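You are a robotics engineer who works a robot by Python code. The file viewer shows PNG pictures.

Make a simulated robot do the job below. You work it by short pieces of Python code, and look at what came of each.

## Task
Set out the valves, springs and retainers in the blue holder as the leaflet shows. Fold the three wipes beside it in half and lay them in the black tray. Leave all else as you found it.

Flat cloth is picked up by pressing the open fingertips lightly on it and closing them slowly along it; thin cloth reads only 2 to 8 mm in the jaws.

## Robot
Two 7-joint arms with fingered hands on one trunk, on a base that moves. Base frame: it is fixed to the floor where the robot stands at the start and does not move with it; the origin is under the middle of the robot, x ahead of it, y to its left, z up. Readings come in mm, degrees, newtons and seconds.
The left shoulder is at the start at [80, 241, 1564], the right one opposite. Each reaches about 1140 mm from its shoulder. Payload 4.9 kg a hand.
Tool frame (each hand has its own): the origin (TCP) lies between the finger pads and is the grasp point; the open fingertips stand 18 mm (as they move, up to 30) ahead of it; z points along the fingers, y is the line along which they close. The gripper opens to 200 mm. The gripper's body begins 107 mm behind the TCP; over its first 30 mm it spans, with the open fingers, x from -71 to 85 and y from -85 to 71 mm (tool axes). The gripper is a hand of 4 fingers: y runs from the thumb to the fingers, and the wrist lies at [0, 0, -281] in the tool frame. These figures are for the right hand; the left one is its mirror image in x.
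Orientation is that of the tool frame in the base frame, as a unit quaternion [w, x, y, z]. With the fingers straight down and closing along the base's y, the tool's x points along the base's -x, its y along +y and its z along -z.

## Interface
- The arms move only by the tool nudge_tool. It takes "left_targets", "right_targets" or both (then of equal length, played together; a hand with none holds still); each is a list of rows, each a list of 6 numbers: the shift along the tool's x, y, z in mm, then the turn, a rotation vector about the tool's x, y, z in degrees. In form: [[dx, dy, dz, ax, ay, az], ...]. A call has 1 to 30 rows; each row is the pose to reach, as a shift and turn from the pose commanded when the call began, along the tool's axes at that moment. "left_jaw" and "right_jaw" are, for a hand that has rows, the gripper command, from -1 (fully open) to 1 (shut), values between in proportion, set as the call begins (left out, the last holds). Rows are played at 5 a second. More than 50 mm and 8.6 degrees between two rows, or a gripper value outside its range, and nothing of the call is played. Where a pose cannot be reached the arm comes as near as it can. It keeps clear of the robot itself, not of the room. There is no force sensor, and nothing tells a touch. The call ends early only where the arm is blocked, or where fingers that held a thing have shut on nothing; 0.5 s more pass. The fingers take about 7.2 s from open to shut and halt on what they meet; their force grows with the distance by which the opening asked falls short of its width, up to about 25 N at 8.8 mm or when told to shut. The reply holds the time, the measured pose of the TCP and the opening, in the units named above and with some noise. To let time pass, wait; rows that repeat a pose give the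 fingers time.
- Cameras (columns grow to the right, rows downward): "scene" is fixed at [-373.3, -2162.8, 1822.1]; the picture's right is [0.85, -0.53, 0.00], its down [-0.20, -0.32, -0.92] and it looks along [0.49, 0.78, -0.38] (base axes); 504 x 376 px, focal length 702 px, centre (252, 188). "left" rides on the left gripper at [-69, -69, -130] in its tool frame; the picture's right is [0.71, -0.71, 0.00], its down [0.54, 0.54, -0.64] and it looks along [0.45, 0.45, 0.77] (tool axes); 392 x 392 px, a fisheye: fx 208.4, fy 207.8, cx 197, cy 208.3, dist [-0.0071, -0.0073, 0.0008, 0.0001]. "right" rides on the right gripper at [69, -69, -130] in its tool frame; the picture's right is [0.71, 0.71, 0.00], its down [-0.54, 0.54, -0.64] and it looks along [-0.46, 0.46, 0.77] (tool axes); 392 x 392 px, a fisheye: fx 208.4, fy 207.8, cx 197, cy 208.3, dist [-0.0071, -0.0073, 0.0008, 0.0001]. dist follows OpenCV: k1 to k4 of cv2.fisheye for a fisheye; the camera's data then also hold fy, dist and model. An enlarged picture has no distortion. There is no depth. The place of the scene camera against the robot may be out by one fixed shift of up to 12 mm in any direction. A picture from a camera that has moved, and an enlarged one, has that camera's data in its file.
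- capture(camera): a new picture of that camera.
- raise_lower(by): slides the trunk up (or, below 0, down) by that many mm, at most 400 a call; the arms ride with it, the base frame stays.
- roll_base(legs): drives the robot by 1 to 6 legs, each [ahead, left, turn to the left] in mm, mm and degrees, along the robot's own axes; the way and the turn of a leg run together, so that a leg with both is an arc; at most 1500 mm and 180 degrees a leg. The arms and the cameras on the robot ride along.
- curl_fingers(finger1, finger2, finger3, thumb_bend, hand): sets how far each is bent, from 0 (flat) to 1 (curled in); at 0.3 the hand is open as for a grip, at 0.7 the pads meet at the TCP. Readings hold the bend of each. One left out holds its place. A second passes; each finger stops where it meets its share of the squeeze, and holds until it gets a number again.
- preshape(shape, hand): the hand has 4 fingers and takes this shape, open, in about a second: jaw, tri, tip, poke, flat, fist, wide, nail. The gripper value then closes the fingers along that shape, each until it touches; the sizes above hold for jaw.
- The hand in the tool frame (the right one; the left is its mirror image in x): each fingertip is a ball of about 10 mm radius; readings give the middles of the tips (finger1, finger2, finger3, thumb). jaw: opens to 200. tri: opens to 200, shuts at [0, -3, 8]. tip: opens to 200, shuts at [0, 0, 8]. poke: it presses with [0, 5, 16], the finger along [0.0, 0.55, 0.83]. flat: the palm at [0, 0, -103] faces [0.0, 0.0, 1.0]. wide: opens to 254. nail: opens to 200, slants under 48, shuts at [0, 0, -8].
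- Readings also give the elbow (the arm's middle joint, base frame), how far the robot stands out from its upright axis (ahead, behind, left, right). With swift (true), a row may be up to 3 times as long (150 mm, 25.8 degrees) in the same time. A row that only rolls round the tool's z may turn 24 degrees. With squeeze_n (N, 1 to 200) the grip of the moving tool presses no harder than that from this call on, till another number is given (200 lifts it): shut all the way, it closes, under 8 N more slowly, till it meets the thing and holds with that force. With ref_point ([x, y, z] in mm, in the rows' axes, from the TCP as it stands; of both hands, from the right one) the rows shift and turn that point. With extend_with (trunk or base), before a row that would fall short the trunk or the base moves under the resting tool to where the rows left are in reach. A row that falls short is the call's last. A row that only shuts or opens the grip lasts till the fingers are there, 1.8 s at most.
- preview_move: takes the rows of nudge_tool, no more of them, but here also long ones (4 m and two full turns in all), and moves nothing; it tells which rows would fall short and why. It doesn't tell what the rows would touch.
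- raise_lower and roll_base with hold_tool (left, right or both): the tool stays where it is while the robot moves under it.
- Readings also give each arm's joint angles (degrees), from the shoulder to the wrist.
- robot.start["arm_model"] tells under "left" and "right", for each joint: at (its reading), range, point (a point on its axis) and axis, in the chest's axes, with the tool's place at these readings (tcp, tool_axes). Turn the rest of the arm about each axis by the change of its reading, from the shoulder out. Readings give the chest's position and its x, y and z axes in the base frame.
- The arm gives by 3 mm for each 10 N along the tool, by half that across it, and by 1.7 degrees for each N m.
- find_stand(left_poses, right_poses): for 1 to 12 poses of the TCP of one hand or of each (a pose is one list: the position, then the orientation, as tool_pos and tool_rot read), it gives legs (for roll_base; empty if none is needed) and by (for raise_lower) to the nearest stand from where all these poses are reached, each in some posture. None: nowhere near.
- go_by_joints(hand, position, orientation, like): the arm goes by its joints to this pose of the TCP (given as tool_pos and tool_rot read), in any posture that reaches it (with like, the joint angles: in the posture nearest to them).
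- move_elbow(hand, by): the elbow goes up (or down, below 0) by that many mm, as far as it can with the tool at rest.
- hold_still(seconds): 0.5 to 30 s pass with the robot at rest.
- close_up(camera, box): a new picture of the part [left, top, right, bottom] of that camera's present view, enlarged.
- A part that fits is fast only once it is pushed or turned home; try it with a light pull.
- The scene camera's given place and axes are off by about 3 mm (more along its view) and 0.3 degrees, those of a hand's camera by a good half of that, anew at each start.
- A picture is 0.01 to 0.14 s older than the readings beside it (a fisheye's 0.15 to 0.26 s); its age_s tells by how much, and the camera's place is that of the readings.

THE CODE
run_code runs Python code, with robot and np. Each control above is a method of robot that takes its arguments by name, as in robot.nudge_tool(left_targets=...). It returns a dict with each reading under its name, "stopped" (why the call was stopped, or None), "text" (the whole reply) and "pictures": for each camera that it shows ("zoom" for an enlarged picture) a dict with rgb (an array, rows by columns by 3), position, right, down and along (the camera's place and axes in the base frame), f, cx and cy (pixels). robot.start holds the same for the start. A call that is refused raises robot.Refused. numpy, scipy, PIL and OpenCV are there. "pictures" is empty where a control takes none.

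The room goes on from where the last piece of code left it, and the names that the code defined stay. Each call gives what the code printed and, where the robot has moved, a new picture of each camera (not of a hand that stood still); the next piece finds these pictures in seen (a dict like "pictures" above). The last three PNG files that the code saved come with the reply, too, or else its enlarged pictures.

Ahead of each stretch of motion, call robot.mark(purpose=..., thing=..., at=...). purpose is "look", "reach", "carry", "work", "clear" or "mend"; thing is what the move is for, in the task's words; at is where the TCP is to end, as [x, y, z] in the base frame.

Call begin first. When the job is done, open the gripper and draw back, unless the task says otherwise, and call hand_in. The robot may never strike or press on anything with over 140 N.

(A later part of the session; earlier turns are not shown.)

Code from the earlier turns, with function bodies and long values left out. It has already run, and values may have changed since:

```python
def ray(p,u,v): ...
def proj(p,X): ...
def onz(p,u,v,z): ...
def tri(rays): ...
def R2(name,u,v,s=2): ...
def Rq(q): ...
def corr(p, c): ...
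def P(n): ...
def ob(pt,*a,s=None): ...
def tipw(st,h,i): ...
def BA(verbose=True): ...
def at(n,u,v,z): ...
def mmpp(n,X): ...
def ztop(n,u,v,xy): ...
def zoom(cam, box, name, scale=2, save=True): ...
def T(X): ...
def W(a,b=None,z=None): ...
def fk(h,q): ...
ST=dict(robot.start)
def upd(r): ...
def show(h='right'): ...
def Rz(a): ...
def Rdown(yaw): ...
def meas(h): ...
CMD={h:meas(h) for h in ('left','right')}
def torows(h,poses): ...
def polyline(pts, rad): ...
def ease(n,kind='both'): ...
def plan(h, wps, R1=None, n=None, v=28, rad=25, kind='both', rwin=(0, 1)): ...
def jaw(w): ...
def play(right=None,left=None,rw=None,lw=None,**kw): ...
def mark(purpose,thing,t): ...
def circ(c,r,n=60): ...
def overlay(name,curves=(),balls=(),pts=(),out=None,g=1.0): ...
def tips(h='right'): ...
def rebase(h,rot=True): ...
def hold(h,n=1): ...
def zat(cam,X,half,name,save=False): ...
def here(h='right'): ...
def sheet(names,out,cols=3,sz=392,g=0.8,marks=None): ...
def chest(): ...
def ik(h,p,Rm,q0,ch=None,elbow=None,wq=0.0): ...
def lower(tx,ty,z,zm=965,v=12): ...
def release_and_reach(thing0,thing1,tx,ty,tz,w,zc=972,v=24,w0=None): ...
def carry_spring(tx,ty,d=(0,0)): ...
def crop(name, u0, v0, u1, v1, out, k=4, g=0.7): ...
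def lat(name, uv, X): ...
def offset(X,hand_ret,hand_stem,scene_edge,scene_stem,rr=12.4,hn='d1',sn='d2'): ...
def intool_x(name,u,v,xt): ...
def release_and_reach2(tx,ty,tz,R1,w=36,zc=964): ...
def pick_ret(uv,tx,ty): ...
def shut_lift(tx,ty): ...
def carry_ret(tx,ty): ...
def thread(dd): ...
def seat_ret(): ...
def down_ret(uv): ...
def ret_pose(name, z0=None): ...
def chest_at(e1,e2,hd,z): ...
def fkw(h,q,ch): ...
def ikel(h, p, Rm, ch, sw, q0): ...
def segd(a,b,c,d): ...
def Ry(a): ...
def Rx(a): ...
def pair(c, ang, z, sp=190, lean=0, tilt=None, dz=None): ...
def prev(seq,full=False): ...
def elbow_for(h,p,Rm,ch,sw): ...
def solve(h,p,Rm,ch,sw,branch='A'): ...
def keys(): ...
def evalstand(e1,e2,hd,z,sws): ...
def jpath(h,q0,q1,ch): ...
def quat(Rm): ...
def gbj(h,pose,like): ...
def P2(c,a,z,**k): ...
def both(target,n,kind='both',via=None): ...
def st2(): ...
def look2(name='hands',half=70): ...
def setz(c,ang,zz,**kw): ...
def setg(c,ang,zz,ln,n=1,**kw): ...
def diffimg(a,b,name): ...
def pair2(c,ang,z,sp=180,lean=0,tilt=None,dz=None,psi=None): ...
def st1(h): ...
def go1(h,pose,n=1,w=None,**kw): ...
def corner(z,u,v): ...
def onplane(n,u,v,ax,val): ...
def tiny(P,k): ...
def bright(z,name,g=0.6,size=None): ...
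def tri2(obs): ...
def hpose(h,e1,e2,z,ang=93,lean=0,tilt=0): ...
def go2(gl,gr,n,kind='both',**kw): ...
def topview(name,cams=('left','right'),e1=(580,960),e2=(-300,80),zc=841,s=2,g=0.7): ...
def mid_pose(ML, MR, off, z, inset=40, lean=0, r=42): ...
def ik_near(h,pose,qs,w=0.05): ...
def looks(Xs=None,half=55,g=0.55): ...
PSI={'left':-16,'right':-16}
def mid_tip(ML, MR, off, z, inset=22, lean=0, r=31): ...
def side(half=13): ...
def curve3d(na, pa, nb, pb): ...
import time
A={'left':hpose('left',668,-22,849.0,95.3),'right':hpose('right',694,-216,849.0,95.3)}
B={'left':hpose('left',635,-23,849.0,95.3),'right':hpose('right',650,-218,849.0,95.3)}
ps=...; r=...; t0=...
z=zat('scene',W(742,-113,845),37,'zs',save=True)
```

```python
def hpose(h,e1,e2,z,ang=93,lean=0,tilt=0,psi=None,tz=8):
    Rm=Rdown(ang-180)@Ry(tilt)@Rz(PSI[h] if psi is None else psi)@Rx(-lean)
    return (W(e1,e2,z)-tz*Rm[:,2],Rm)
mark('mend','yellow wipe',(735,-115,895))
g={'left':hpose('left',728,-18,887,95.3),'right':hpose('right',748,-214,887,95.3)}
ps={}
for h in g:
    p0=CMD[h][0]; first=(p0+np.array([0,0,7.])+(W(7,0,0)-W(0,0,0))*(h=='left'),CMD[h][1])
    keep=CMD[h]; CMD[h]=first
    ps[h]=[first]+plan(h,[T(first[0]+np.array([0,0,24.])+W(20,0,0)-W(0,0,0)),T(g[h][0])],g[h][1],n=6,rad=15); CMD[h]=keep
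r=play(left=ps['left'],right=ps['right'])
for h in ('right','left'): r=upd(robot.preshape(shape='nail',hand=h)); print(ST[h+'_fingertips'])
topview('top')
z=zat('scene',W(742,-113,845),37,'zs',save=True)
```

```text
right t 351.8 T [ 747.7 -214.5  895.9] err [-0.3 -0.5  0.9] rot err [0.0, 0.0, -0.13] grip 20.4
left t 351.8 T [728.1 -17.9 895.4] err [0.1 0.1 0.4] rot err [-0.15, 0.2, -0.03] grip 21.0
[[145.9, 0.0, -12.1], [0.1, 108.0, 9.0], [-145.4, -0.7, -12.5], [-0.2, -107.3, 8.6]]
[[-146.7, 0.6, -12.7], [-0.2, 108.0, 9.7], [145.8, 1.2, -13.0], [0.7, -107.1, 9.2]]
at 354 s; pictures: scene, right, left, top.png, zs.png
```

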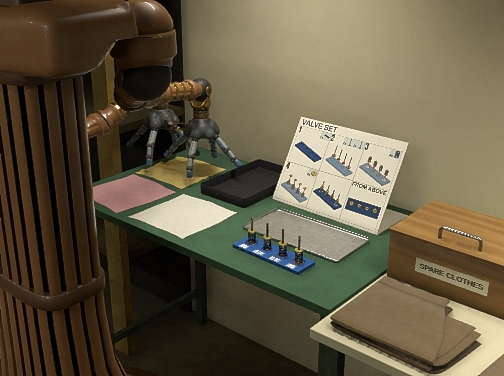

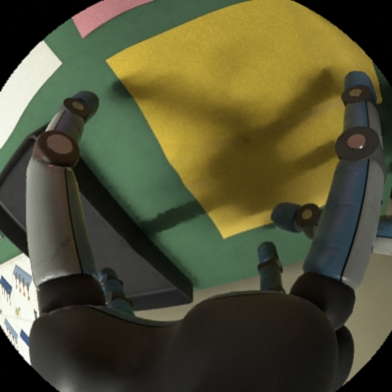

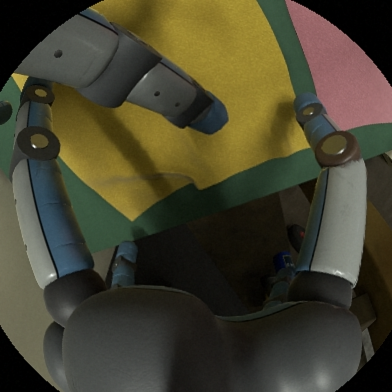

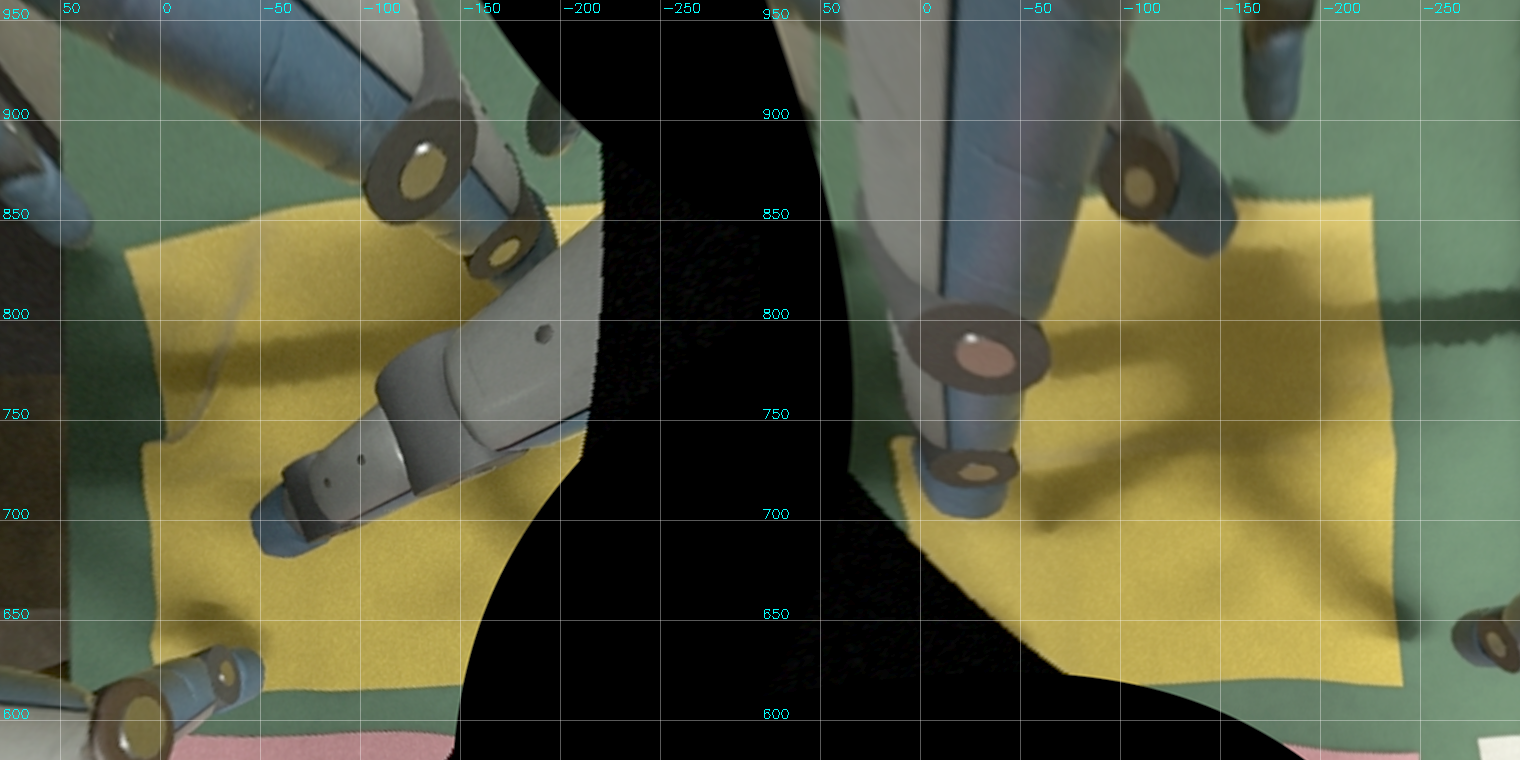

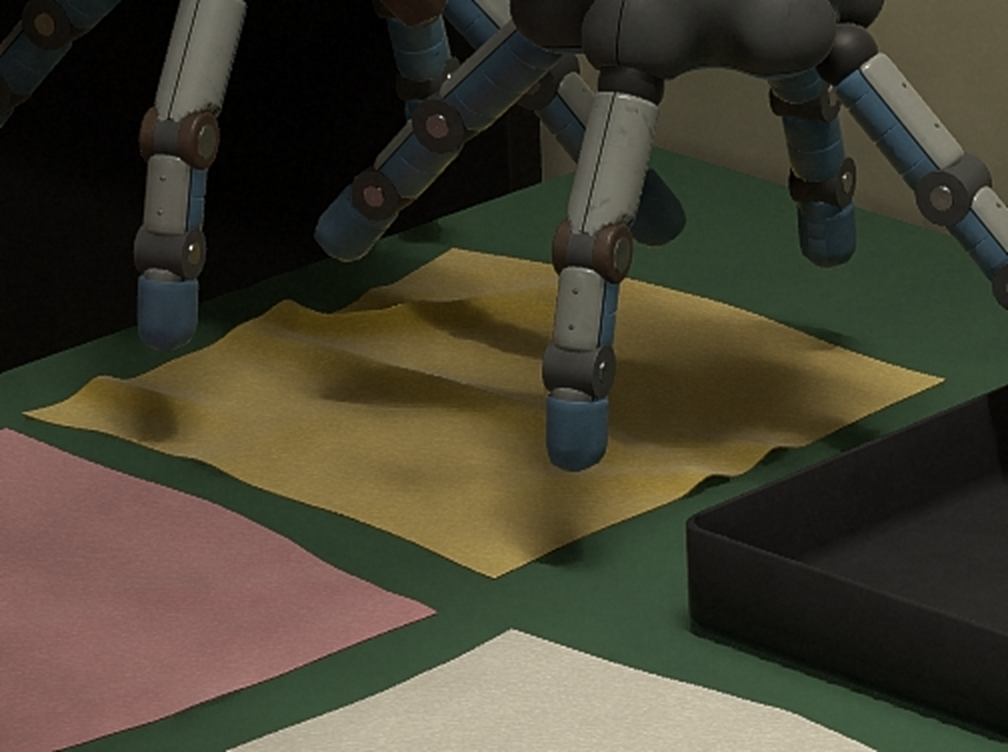

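```python
ML,MR=(722,7),(739.5,-237)
def line(ML,MR):
    ML=np.array(ML,float); MR=np.array(MR,float); u=(ML-MR)/np.linalg.norm(ML-MR); return ML,MR,u,np.array([u[1],-u[0]]),np.degrees(np.arctan2(u[1],u[0]))
def pt_pose(ML,MR,off,z,inset,lean,tool_pt):
    # puts the given tool point at inset from the edge midpoint, off toward the far side, height z
    ML,MR,u,a,ang=line(ML,MR); out={}
    ins=inset if np.ndim(inset) else (inset,inset); of=off if np.ndim(off) else (off,off); zs=z if np.ndim(z) else (z,z)
    for i,(h,c) in enumerate((('left',ML-u*ins[0]+a*of[0]),('right',MR+u*ins[1]+a*of[1]))):
        Rm=Rdown(ang-180)@Rz(PSI[h])@Rx(-lean)
        out[h]=(W(c[0],c[1],zs[i])-Rm@np.array(tool_pt,float),Rm)
    return out
mark('reach','yellow wipe',(762,-113,872))
g=pt_pose(ML,MR,-17,864,(36,10),3,(0,-50,8))
for h in g: print(T(g[h][0]))
print(prev([g,pt_pose(ML,MR,7,849,(36,10),3,(0,-50,0))]))
ps={h:plan(h,[T(g[h][0])],g[h][1],n=16) for h in g}
r=play(left=ps['left'],right=ps['right'],lw=80,rw=80,squeeze_n=12); st1('left'); st1('right')
side(16)
```

```text
[754.1 -13.1 874.6]
[ 768.3 -211.2  874.6]
every row is in reach
right t 359.2 T [ 767.9 -211.2  875.4] err [-0.4  0.1  0.8] rot err [0.06, 0.21, 0.15] grip 78.7
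left t 359.2 T [754.1 -12.6 874.8] err [-0.   0.5  0.2] rot err [0.01, 0.36, 0.15] grip 78.7
  left t 359.2 cmdz 866.6 err [-0.   0.5  0.2] [0.3, 0.2, -0.1] grip 78.7 r [144.7, 48.5, 144.5, 50.3] tz [-12.3, 8.1, -12.4, 8.1] z [886.5, 869.0, 887.8, 864.3]
  right t 359.2 cmdz 866.6 err [-0.4  0.1  0.8] [0.1, 0.2, -0.1] grip 78.7 r [145.9, 48.6, 143.6, 49.8] tz [-12.1, 7.9, -10.0, 8.0] z [887.9, 869.9, 884.9, 864.9]
at 359 s; pictures: scene, right, left, side.png
```

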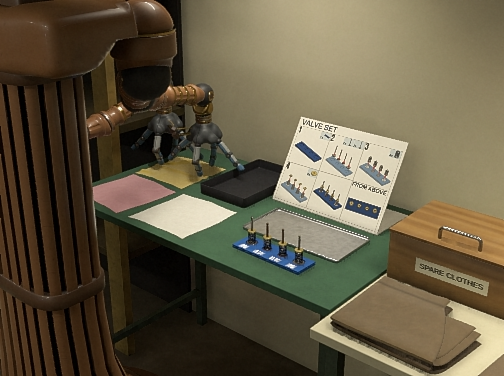

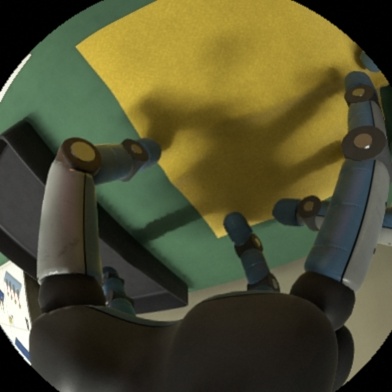

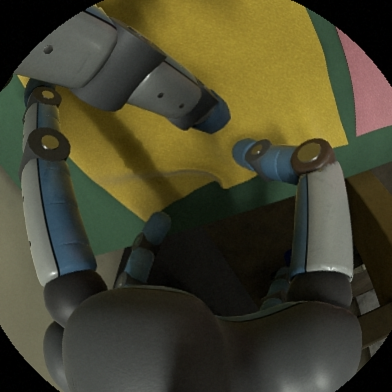

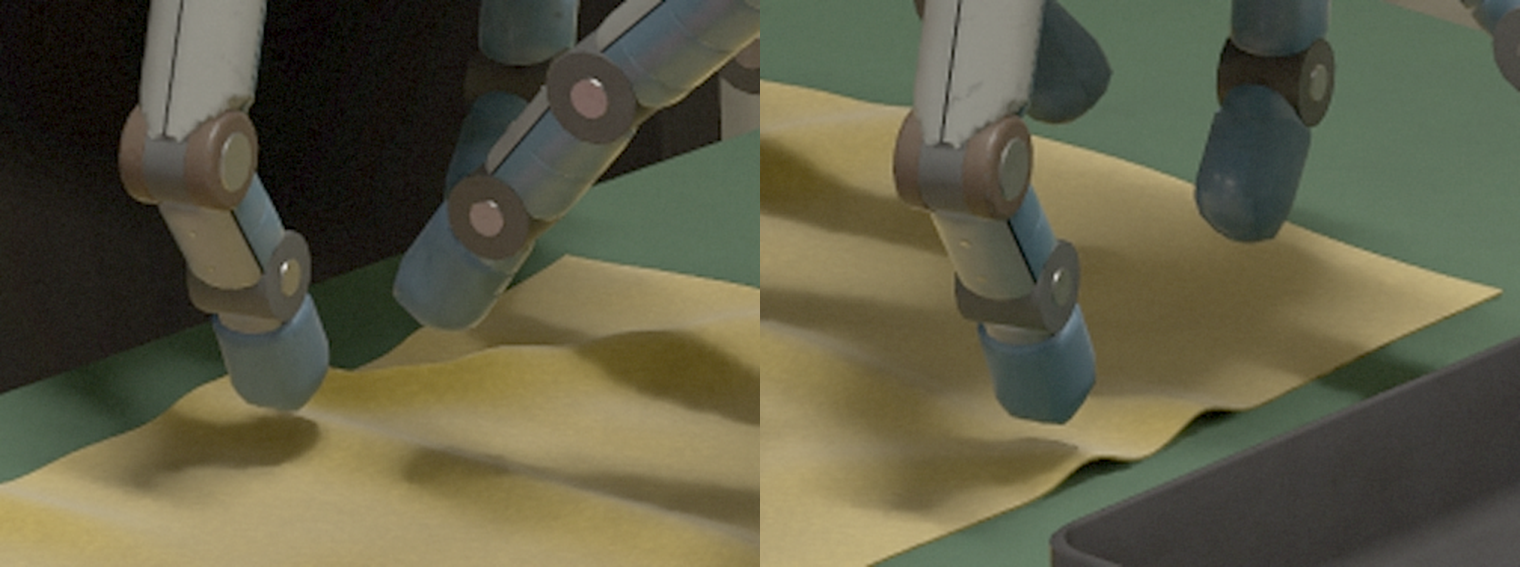

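```python
TP=(0,-50,8)
A=pt_pose(ML,MR,-18,849.2,(33,13),3,TP); B=pt_pose(ML,MR,4,849.2,(33,13),3,TP)
mark('work','yellow wipe',(783,-112,860))
ps={h:plan(h,[T(A[h][0])],A[h][1],n=3) for h in A}
for h in A:
    keep=CMD[h]; CMD[h]=A[h]; ps[h]+=plan(h,[T(B[h][0])],n=8); CMD[h]=keep
r=play(left=ps['left'],right=ps['right']); st1('left'); st1('right')
print([T(tips(h)[3]) for h in ('left','right')])
side(16); topview('top')
z=zat('scene',W(745,-113,850),24,'zs'); bright(z,'zs',0.7)
```

```text
right t 361.9 T [ 787.7 -207.   861.4] err [-1.4 -0.3  1.6] rot err [-0.24, 0.62, 0.15] grip 79.0
left t 361.9 T [773.9  -8.4 861.8] err [-1.   0.2  2. ] rot err [-0.34, 0.42, -0.01] grip 77.6
  left t 361.9 cmdz 851.8 err [-1.   0.2  2. ] [0.5, -0.0, 0.0] grip 77.6 r [144.7, 48.5, 144.5, 49.2] tz [-12.3, 8.1, -12.4, 8.4] z [874.2, 855.8, 874.1, 851.3]
  right t 361.9 cmdz 851.8 err [-1.4 -0.3  1.6] [0.6, 0.2, -0.1] grip 79.0 r [145.9, 48.6, 143.6, 48.5] tz [-12.1, 7.9, -10.0, 8.4] z [873.9, 855.5, 871.0, 851.0]
[array([728. , -24.9, 851.3]), array([ 742.4, -223.2,  851. ])]
at 362 s; pictures: scene, right, left, side.png, top.png, zs.png
```

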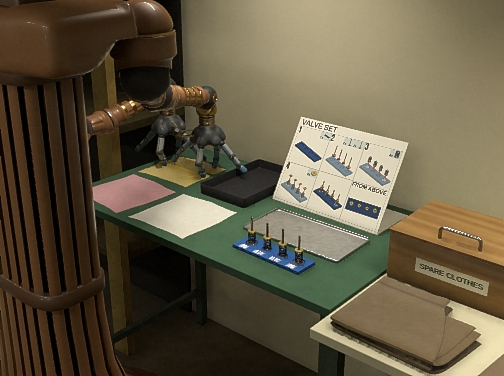

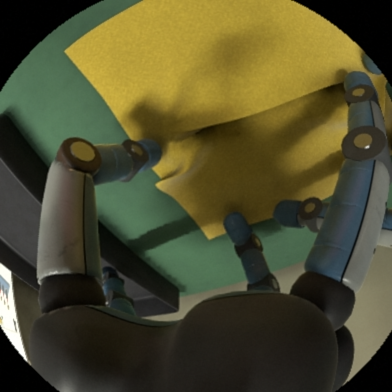

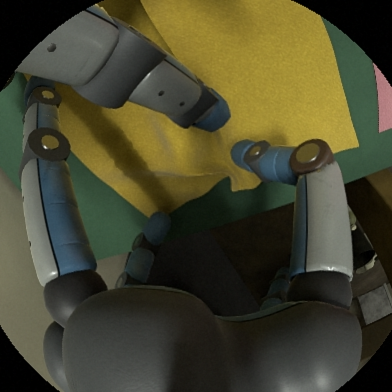

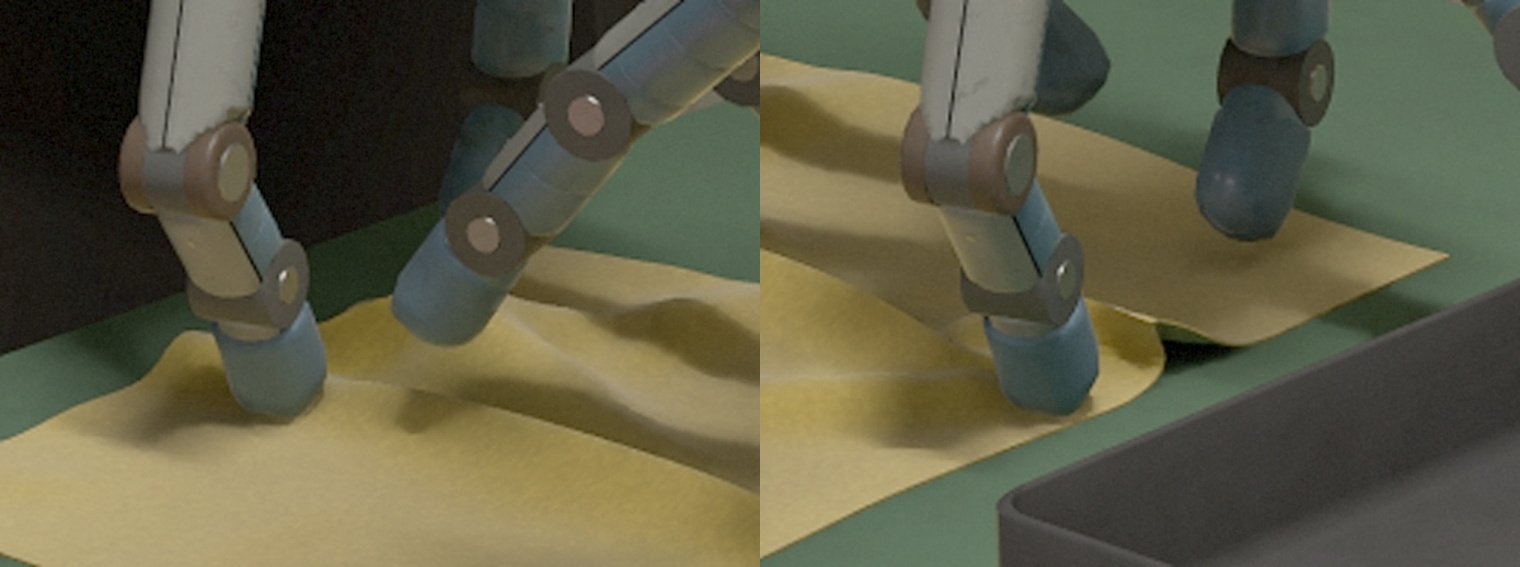

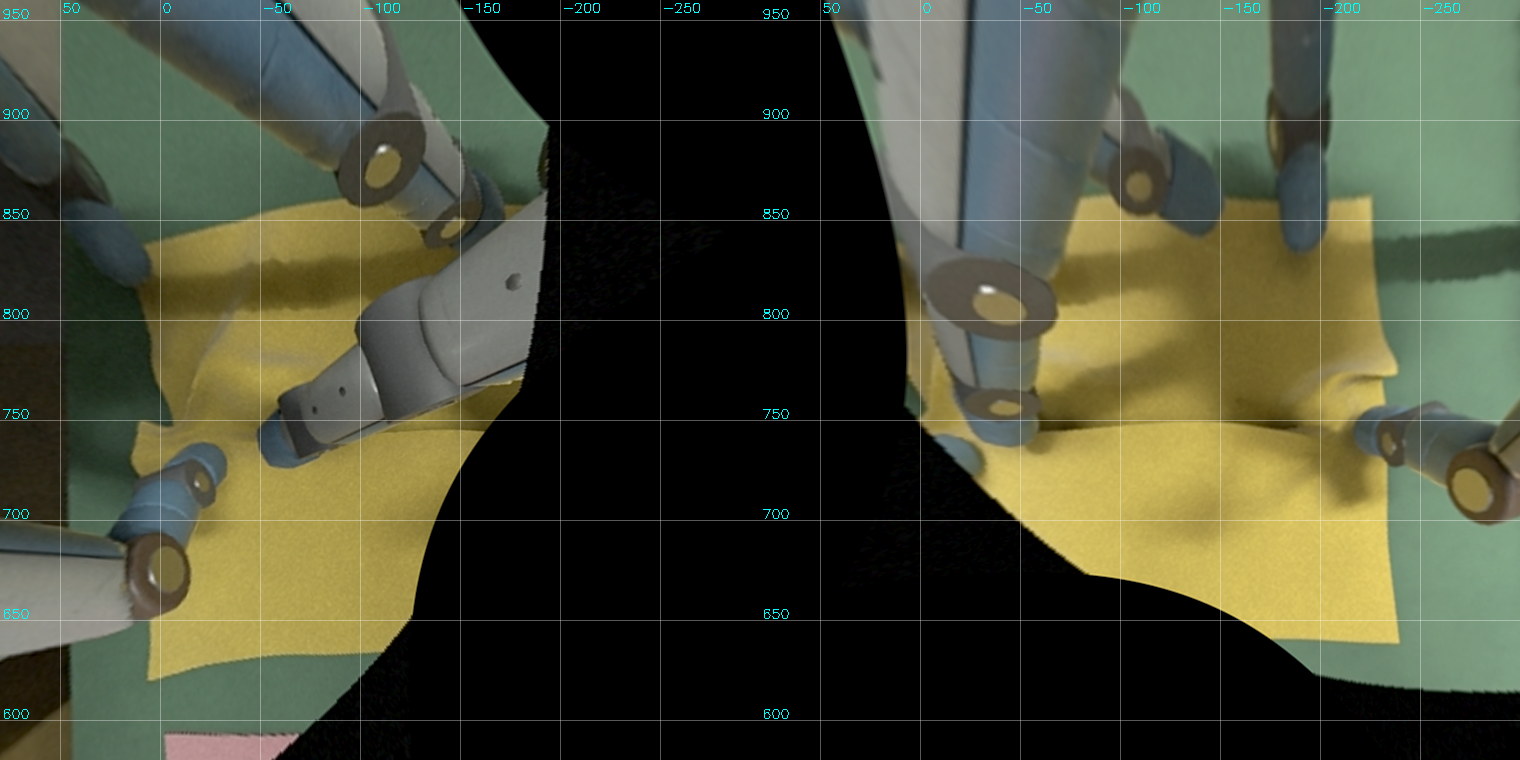

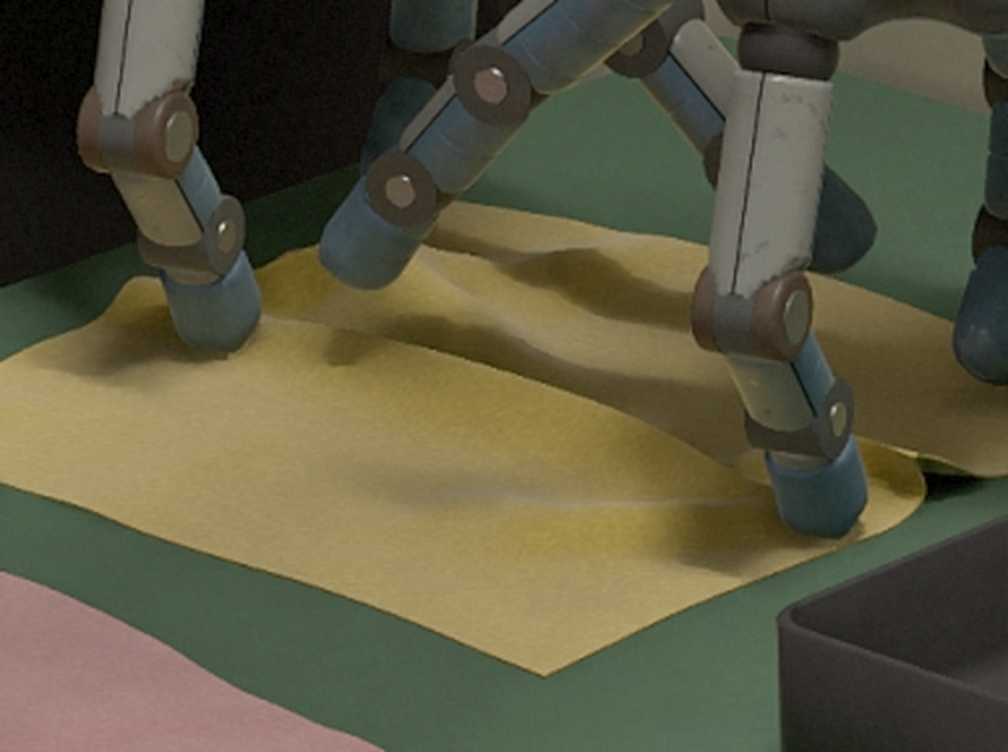

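```python
mark('reach','yellow wipe',(752,-115,846))
def nailpose(h,e1,e2,ztcp,ang): return hpose(h,e1,e2,ztcp,ang,tz=0)
NP={'left':(741,-17),'right':(765,-215)}
g={h:nailpose(h,*NP[h],862,95) for h in NP}
ps={h:plan(h,[T(CMD[h][0]+np.array([0,0,14.])),T(g[h][0]+np.array([0,0,8.]))],g[h][1],n=6,rad=5) for h in g}
r=play(left=ps['left'],right=ps['right'],lw=46,rw=46); st1('left'); st1('right')
zz={'left':850.,'right':850.}; done={'left':False,'right':False}
for k in range(8):
    r=go2(nailpose('left',*NP['left'],zz['left'],95),nailpose('right',*NP['right'],zz['right'],95),3 if k==0 else 1)
    for h in zz:
        if T(meas(h)[0]-CMD[h][0])[2]>0.95: done[h]=True
        if not done[h]: zz[h]-=1.5
    if all(done.values()): break
print(zz)
looks(); side(13)
```

```text
right t 363.7 T [ 765.3 -215.2  870. ] err [ 0.3 -0.2  0. ] rot err [-0.0, -0.26, 0.27] grip 46.3
left t 363.7 T [741.6 -17.  869.6] err [ 0.6 -0.  -0.4] rot err [-0.1, -0.2, 0.17] grip 47.3
  left t 363.7 cmdz 862.0 err [ 0.6 -0.  -0.4] [-0.1, -0.2, -0.2] grip 47.3 r [146.3, 32.4, 143.4, 33.0] tz [-13.6, -7.1, -10.9, -8.9] z [883.7, 876.8, 880.0, 878.4]
  right t 363.7 cmdz 862.0 err [ 0.3 -0.2  0. ] [-0.2, -0.2, -0.3] grip 46.3 r [143.7, 31.7, 146.0, 32.8] tz [-10.7, -8.0, -13.3, -8.1] z [880.3, 878.1, 883.7, 878.0]
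  left t 364.9 cmdz 842.0 err [0.  0.1 0.6] [-0.1, -0.2, -0.2] grip 47.1 r [146.3, 32.6, 143.4, 33.0] tz [-13.6, -7.7, -10.9, -8.9] z [864.7, 858.4, 861.0, 859.4]
  right t 364.9 cmdz 842.0 err [-0.6  0.  -0.3] [-0.2, -0.2, -0.3] grip 46.4 r [143.7, 31.7, 146.0, 32.8] tz [-10.7, -8.0, -13.3, -8.1] z [860.0, 857.8, 863.4, 857.7]
  left t 366.0 cmdz 840.5 err [0.4 0.  0. ] [-0.1, -0.2, -0.2] grip 47.1 r [146.3, 32.6, 143.4, 33.0] tz [-13.6, -7.7, -10.9, -8.9] z [862.6, 856.3, 858.9, 857.3]
  right t 366.0 cmdz 840.5 err [-0.7 -0.1  0.4] [-0.2, -0.2, -0.3] grip 46.4 r [143.7, 31.7, 146.0, 32.8] tz [-10.7, -8.0, -13.3, -8.1] z [859.2, 857.0, 862.6, 856.9]
  left t 366.5 cmdz 839.0 err [-0.  -0.5  0. ] [-0.0, -0.3, -0.2] grip 47.1 r [146.3, 32.6, 143.4, 33.0] tz [-13.6, -7.7, -10.9, -8.9] z [861.3, 854.7, 857.3, 855.9]
  right t 366.5 cmdz 839.0 err [-0.6 -0.2  0.2] [-0.1, -0.1, -0.3] grip 46.4 r [143.7, 31.7, 146.0, 32.8] tz [-10.7, -8.0, -13.3, -8.1] z [857.6, 855.2, 860.8, 855.3]
  left t 367.0 cmdz 837.5 err [ 0.2 -0.1  0. ] [-0.0, -0.3, -0.2] grip 47.1 r [146.3, 32.6, 143.4, 33.0] tz [-13.6, -7.7, -10.9, -8.9] z [859.8, 853.2, 855.8, 854.4]
  right t 367.0 cmdz 837.5 err [-1.1 -0.7  0.2] [-0.2, -0.2, -0.3] grip 46.4 r [143.7, 31.7, 146.0, 32.8] tz [-10.7, -8.0, -13.3, -8.1] z [856.0, 853.8, 859.4, 853.7]
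  left t 367.7 cmdz 836.0 err [ 0.1 -0.3 -0.2] [-0.0, -0.3, -0.2] grip 47.1 r [146.3, 32.6, 143.4, 33.0] tz [-13.6, -7.7, -10.9, -8.9] z [858.1, 851.5, 854.1, 852.7]
  right t 367.7 cmdz 836.0 err [-0.5 -0.6  0.3] [-0.2, -0.2, -0.3] grip 46.4 r [143.7, 31.7, 146.0, 32.8] tz [-10.7, -8.0, -13.3, -8.1] z [854.6, 852.4, 858.0, 852.3]
  left t 368.1 cmdz 834.5 err [0.4 0.  0.1] [-0.1, -0.2, -0.2] grip 47.1 r [146.3, 32.6, 143.4, 33.0] tz [-13.6, -7.7, -10.9, -8.9] z [856.7, 850.4, 853.0, 851.4]
  right t 368.1 cmdz 834.5 err [-0.5 -0.2  0.3] [-0.1, -0.1, -0.3] grip 46.4 r [143.7, 31.7, 146.0, 32.8] tz [-10.7, -8.0, -13.3, -8.1] z [853.2, 850.8, 856.4, 850.9]
  left t 368.8 cmdz 833.0 err [ 0.4 -0.1  1.1] [-0.2, -0.2, -0.2] grip 47.6 r [146.3, 32.6, 143.4, 33.0] tz [-13.6, -7.7, -10.9, -8.9] z [856.1, 849.9, 852.6, 850.9]
  right t 368.8 cmdz 833.0 err [-1.   0.7  1.2] [-0.2, -0.2, -0.3] grip 46.8 r [143.7, 31.7, 146.0, 32.8] tz [-10.7, -8.0, -13.3, -8.1] z [852.5, 850.3, 855.9, 850.2]
{'left': 841.0, 'right': 841.0}
at 369 s; pictures: scene, right, left, hands.png, side.png
```

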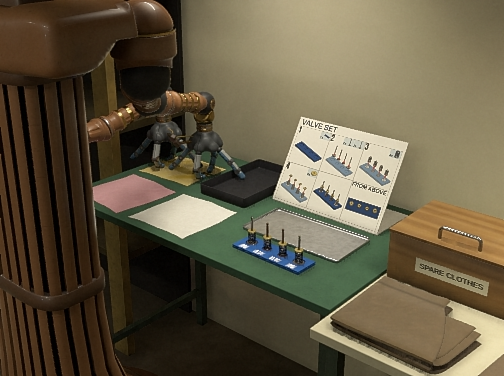

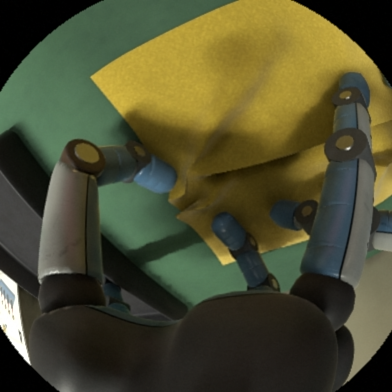

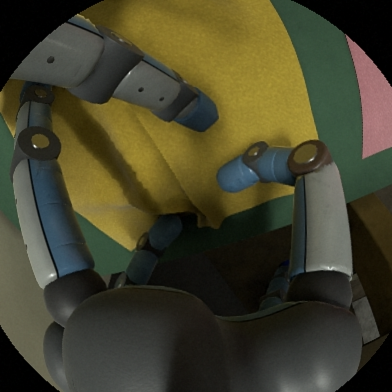

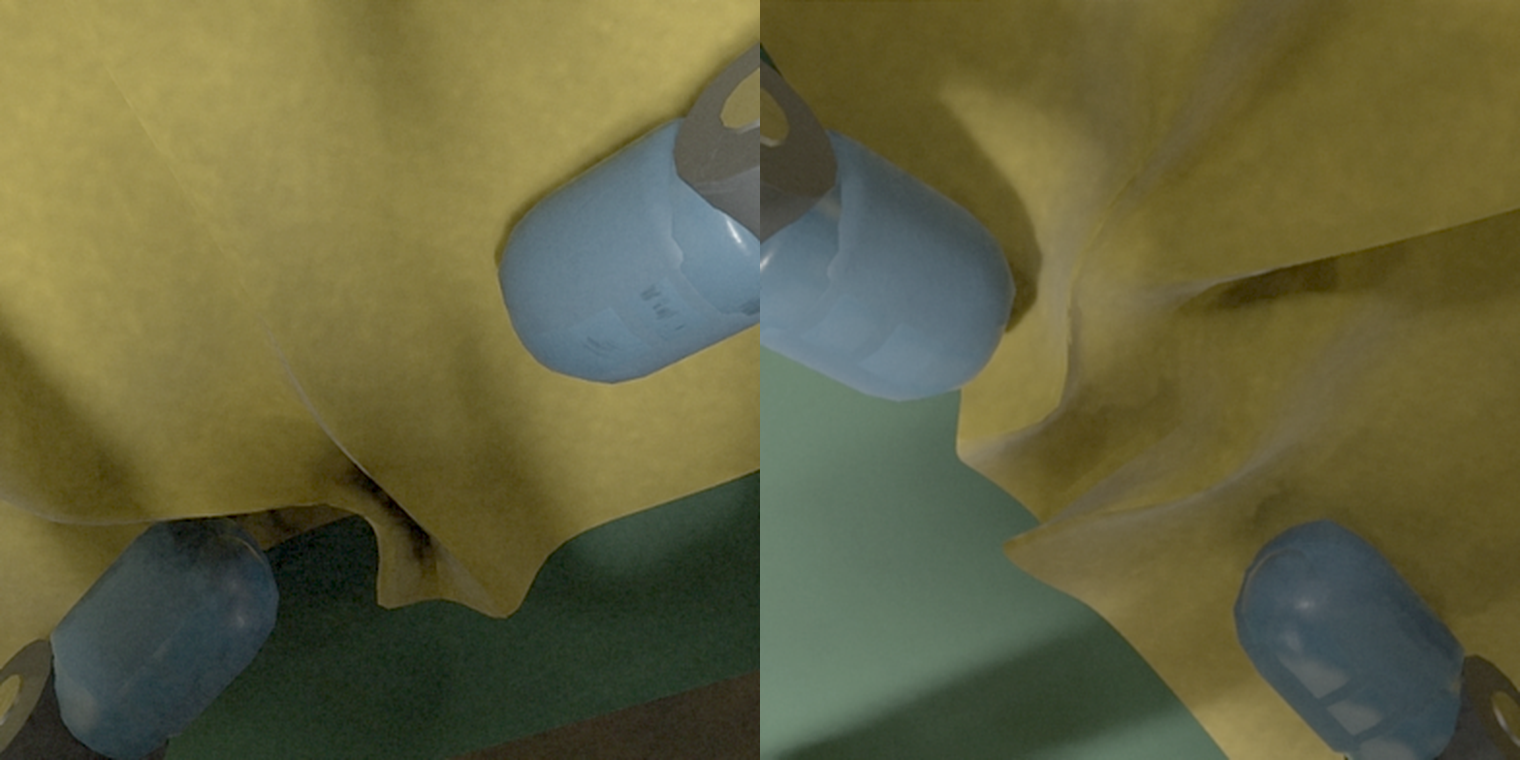

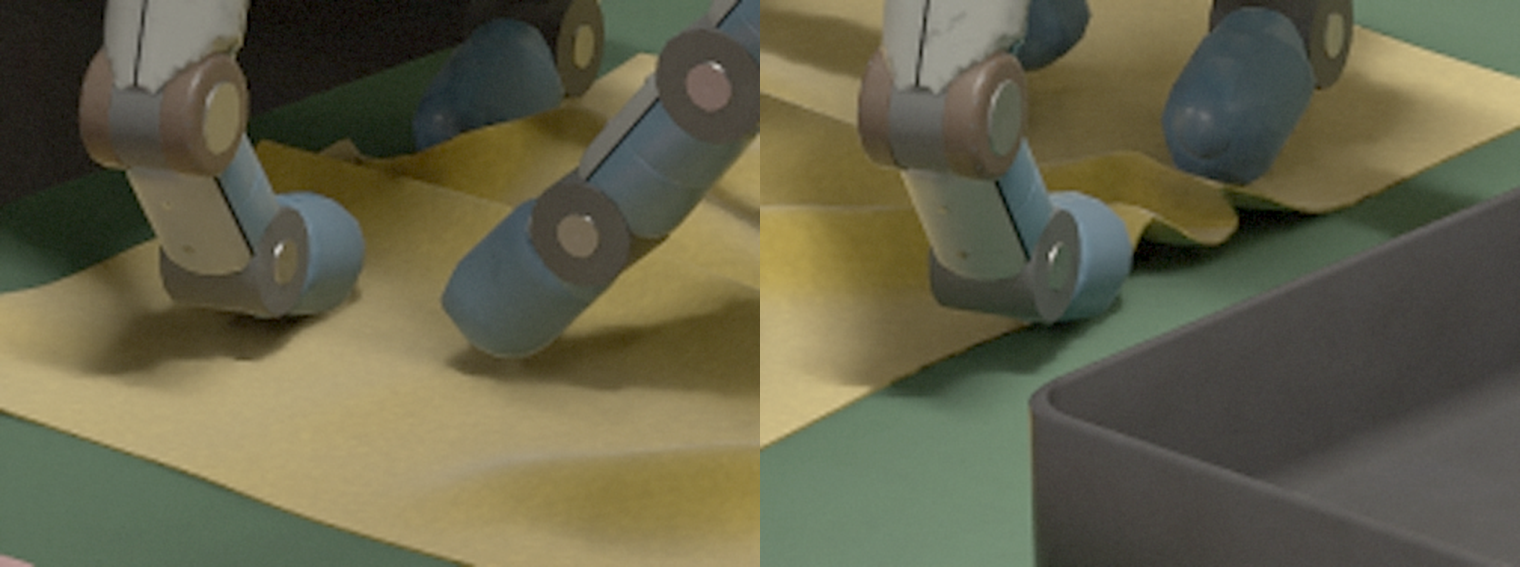

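```python
mark('work','yellow wipe',(753,-116,842))
r=go2(nailpose('left',*NP['left'],841.5,95),nailpose('right',*NP['right'],841.5,95),1,lw=0,rw=0,squeeze_n=5)
for h in ('left','right'): print(ST[h+'_fingertips'])
looks(half=45); side(13)
```

```text
left t 371.7 cmdz 833.5 err [ 0.5 -0.6  1.9] [-0.2, -0.4, -0.2] grip 0.0 r [136.0, 9.9, 135.1, 10.0] tz [-5.0, -7.1, -3.3, -6.7] z [849.4, 850.5, 845.7, 850.1]
  right t 371.7 cmdz 833.5 err [-1.1 -0.   2.5] [-0.2, 0.1, -0.3] grip 0.0 r [137.0, 9.8, 139.2, 9.6] tz [-5.5, -6.4, -7.1, -7.1] z [849.7, 850.4, 850.9, 851.1]
[[-136.0, -0.3, -5.0], [-0.3, 9.9, -7.1], [135.1, -0.3, -3.3], [-0.6, -10.0, -6.7]]
[[137.0, 0.2, -5.5], [0.9, 9.8, -6.4], [-139.2, 0.1, -7.1], [-0.1, -9.6, -7.1]]
at 372 s; pictures: scene, right, left, hands.png, side.png
```

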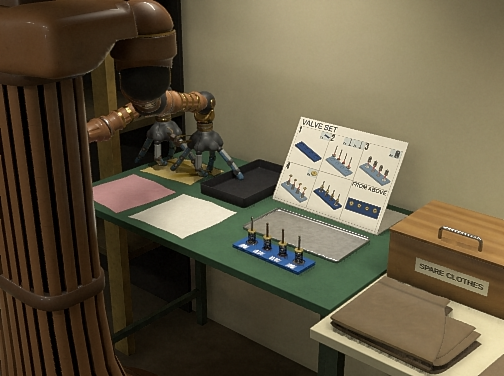

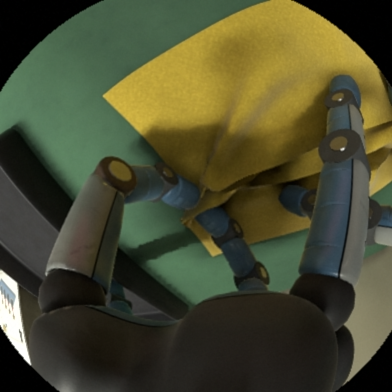

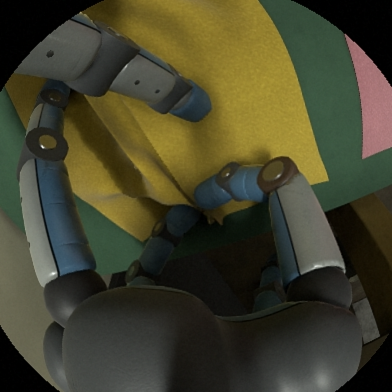

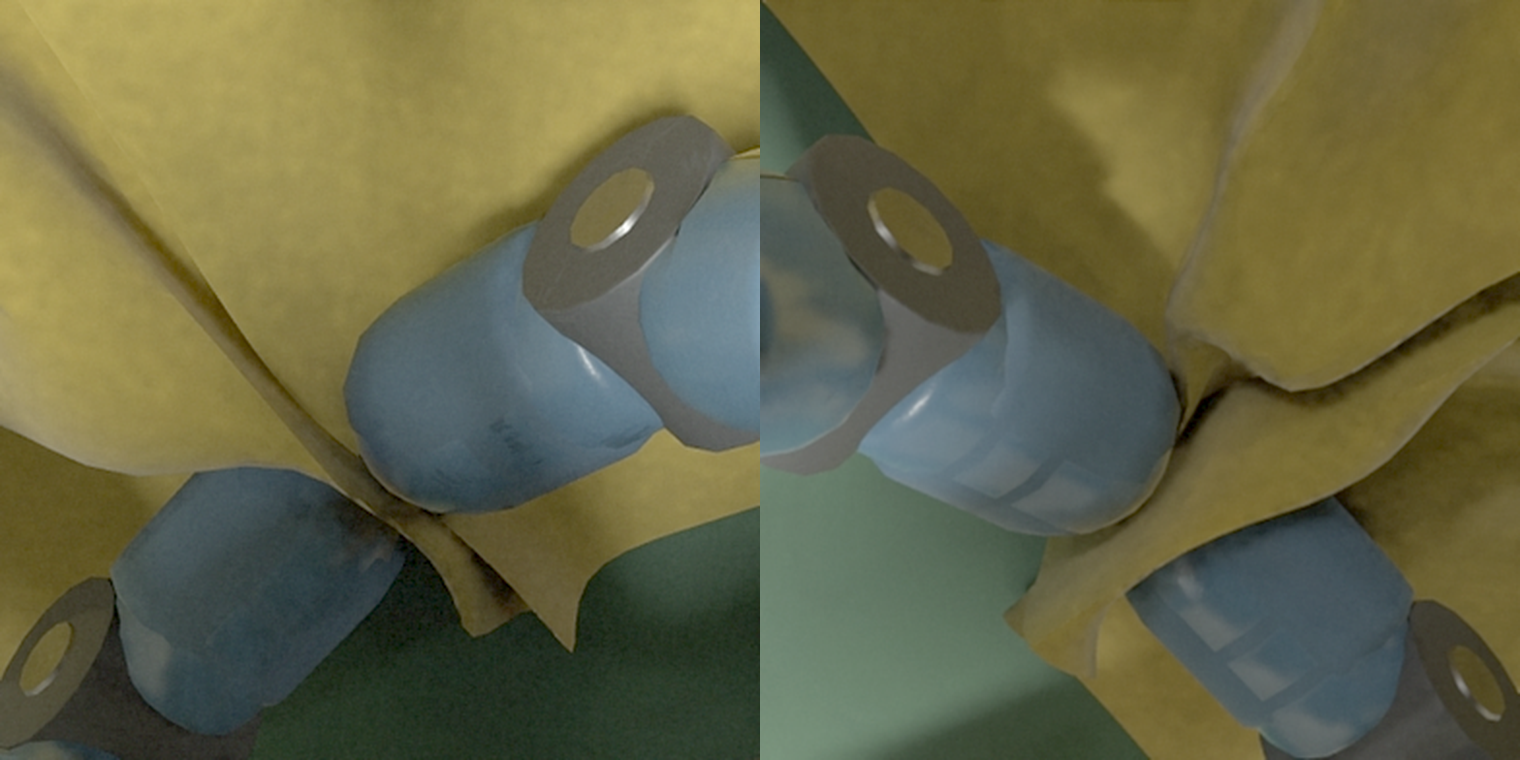

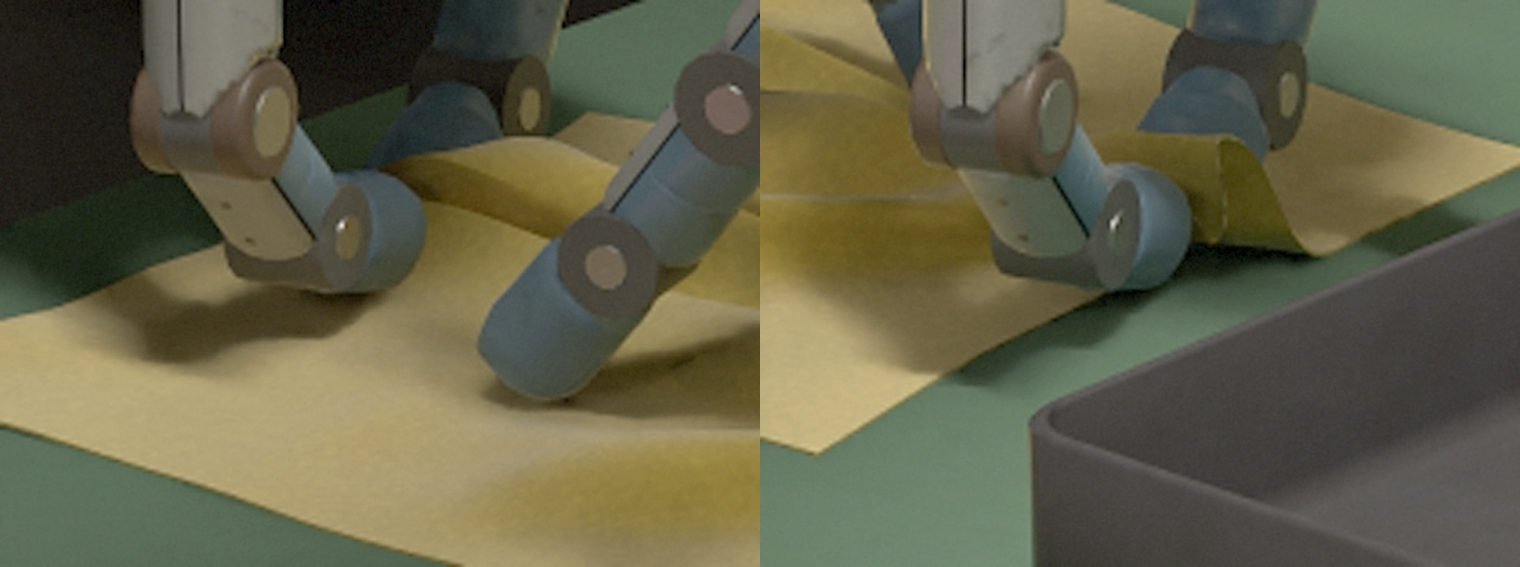

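```python
mark('carry','yellow wipe',(753,-116,872))
r=go2(nailpose('left',*NP['left'],872,95),nailpose('right',*NP['right'],872,95),6)
for h in ('left','right'): print(ST[h+'_fingertips'])
looks(half=45); side(16)
z=zat('scene',W(742,-113,855),37,'zs',save=True)
```

```text
left t 373.9 cmdz 864.0 err [ 0.  -0.3  0.3] [-0.1, -0.2, -0.0] grip 0.0 r [121.3, 8.4, 127.1, 10.0] tz [3.9, -7.1, 1.8, -6.7] z [868.8, 879.4, 870.0, 879.0]
  right t 373.9 cmdz 864.0 err [-1.1 -0.4  0.2] [-0.1, 0.1, -0.2] grip 0.0 r [136.3, 9.3, 130.3, 10.8] tz [-4.7, -6.7, -2.0, -6.1] z [877.0, 878.9, 874.1, 878.3]
[[-121.3, 0.7, 3.9], [0.2, 8.4, -7.1], [127.1, 0.1, 1.8], [-0.6, -10.0, -6.7]]
[[136.3, -0.7, -4.7], [0.3, 9.3, -6.7], [-130.3, -0.8, -2.0], [0.3, -10.8, -6.1]]
at 374 s; pictures: scene, right, left, hands.png, side.png, zs.png
```

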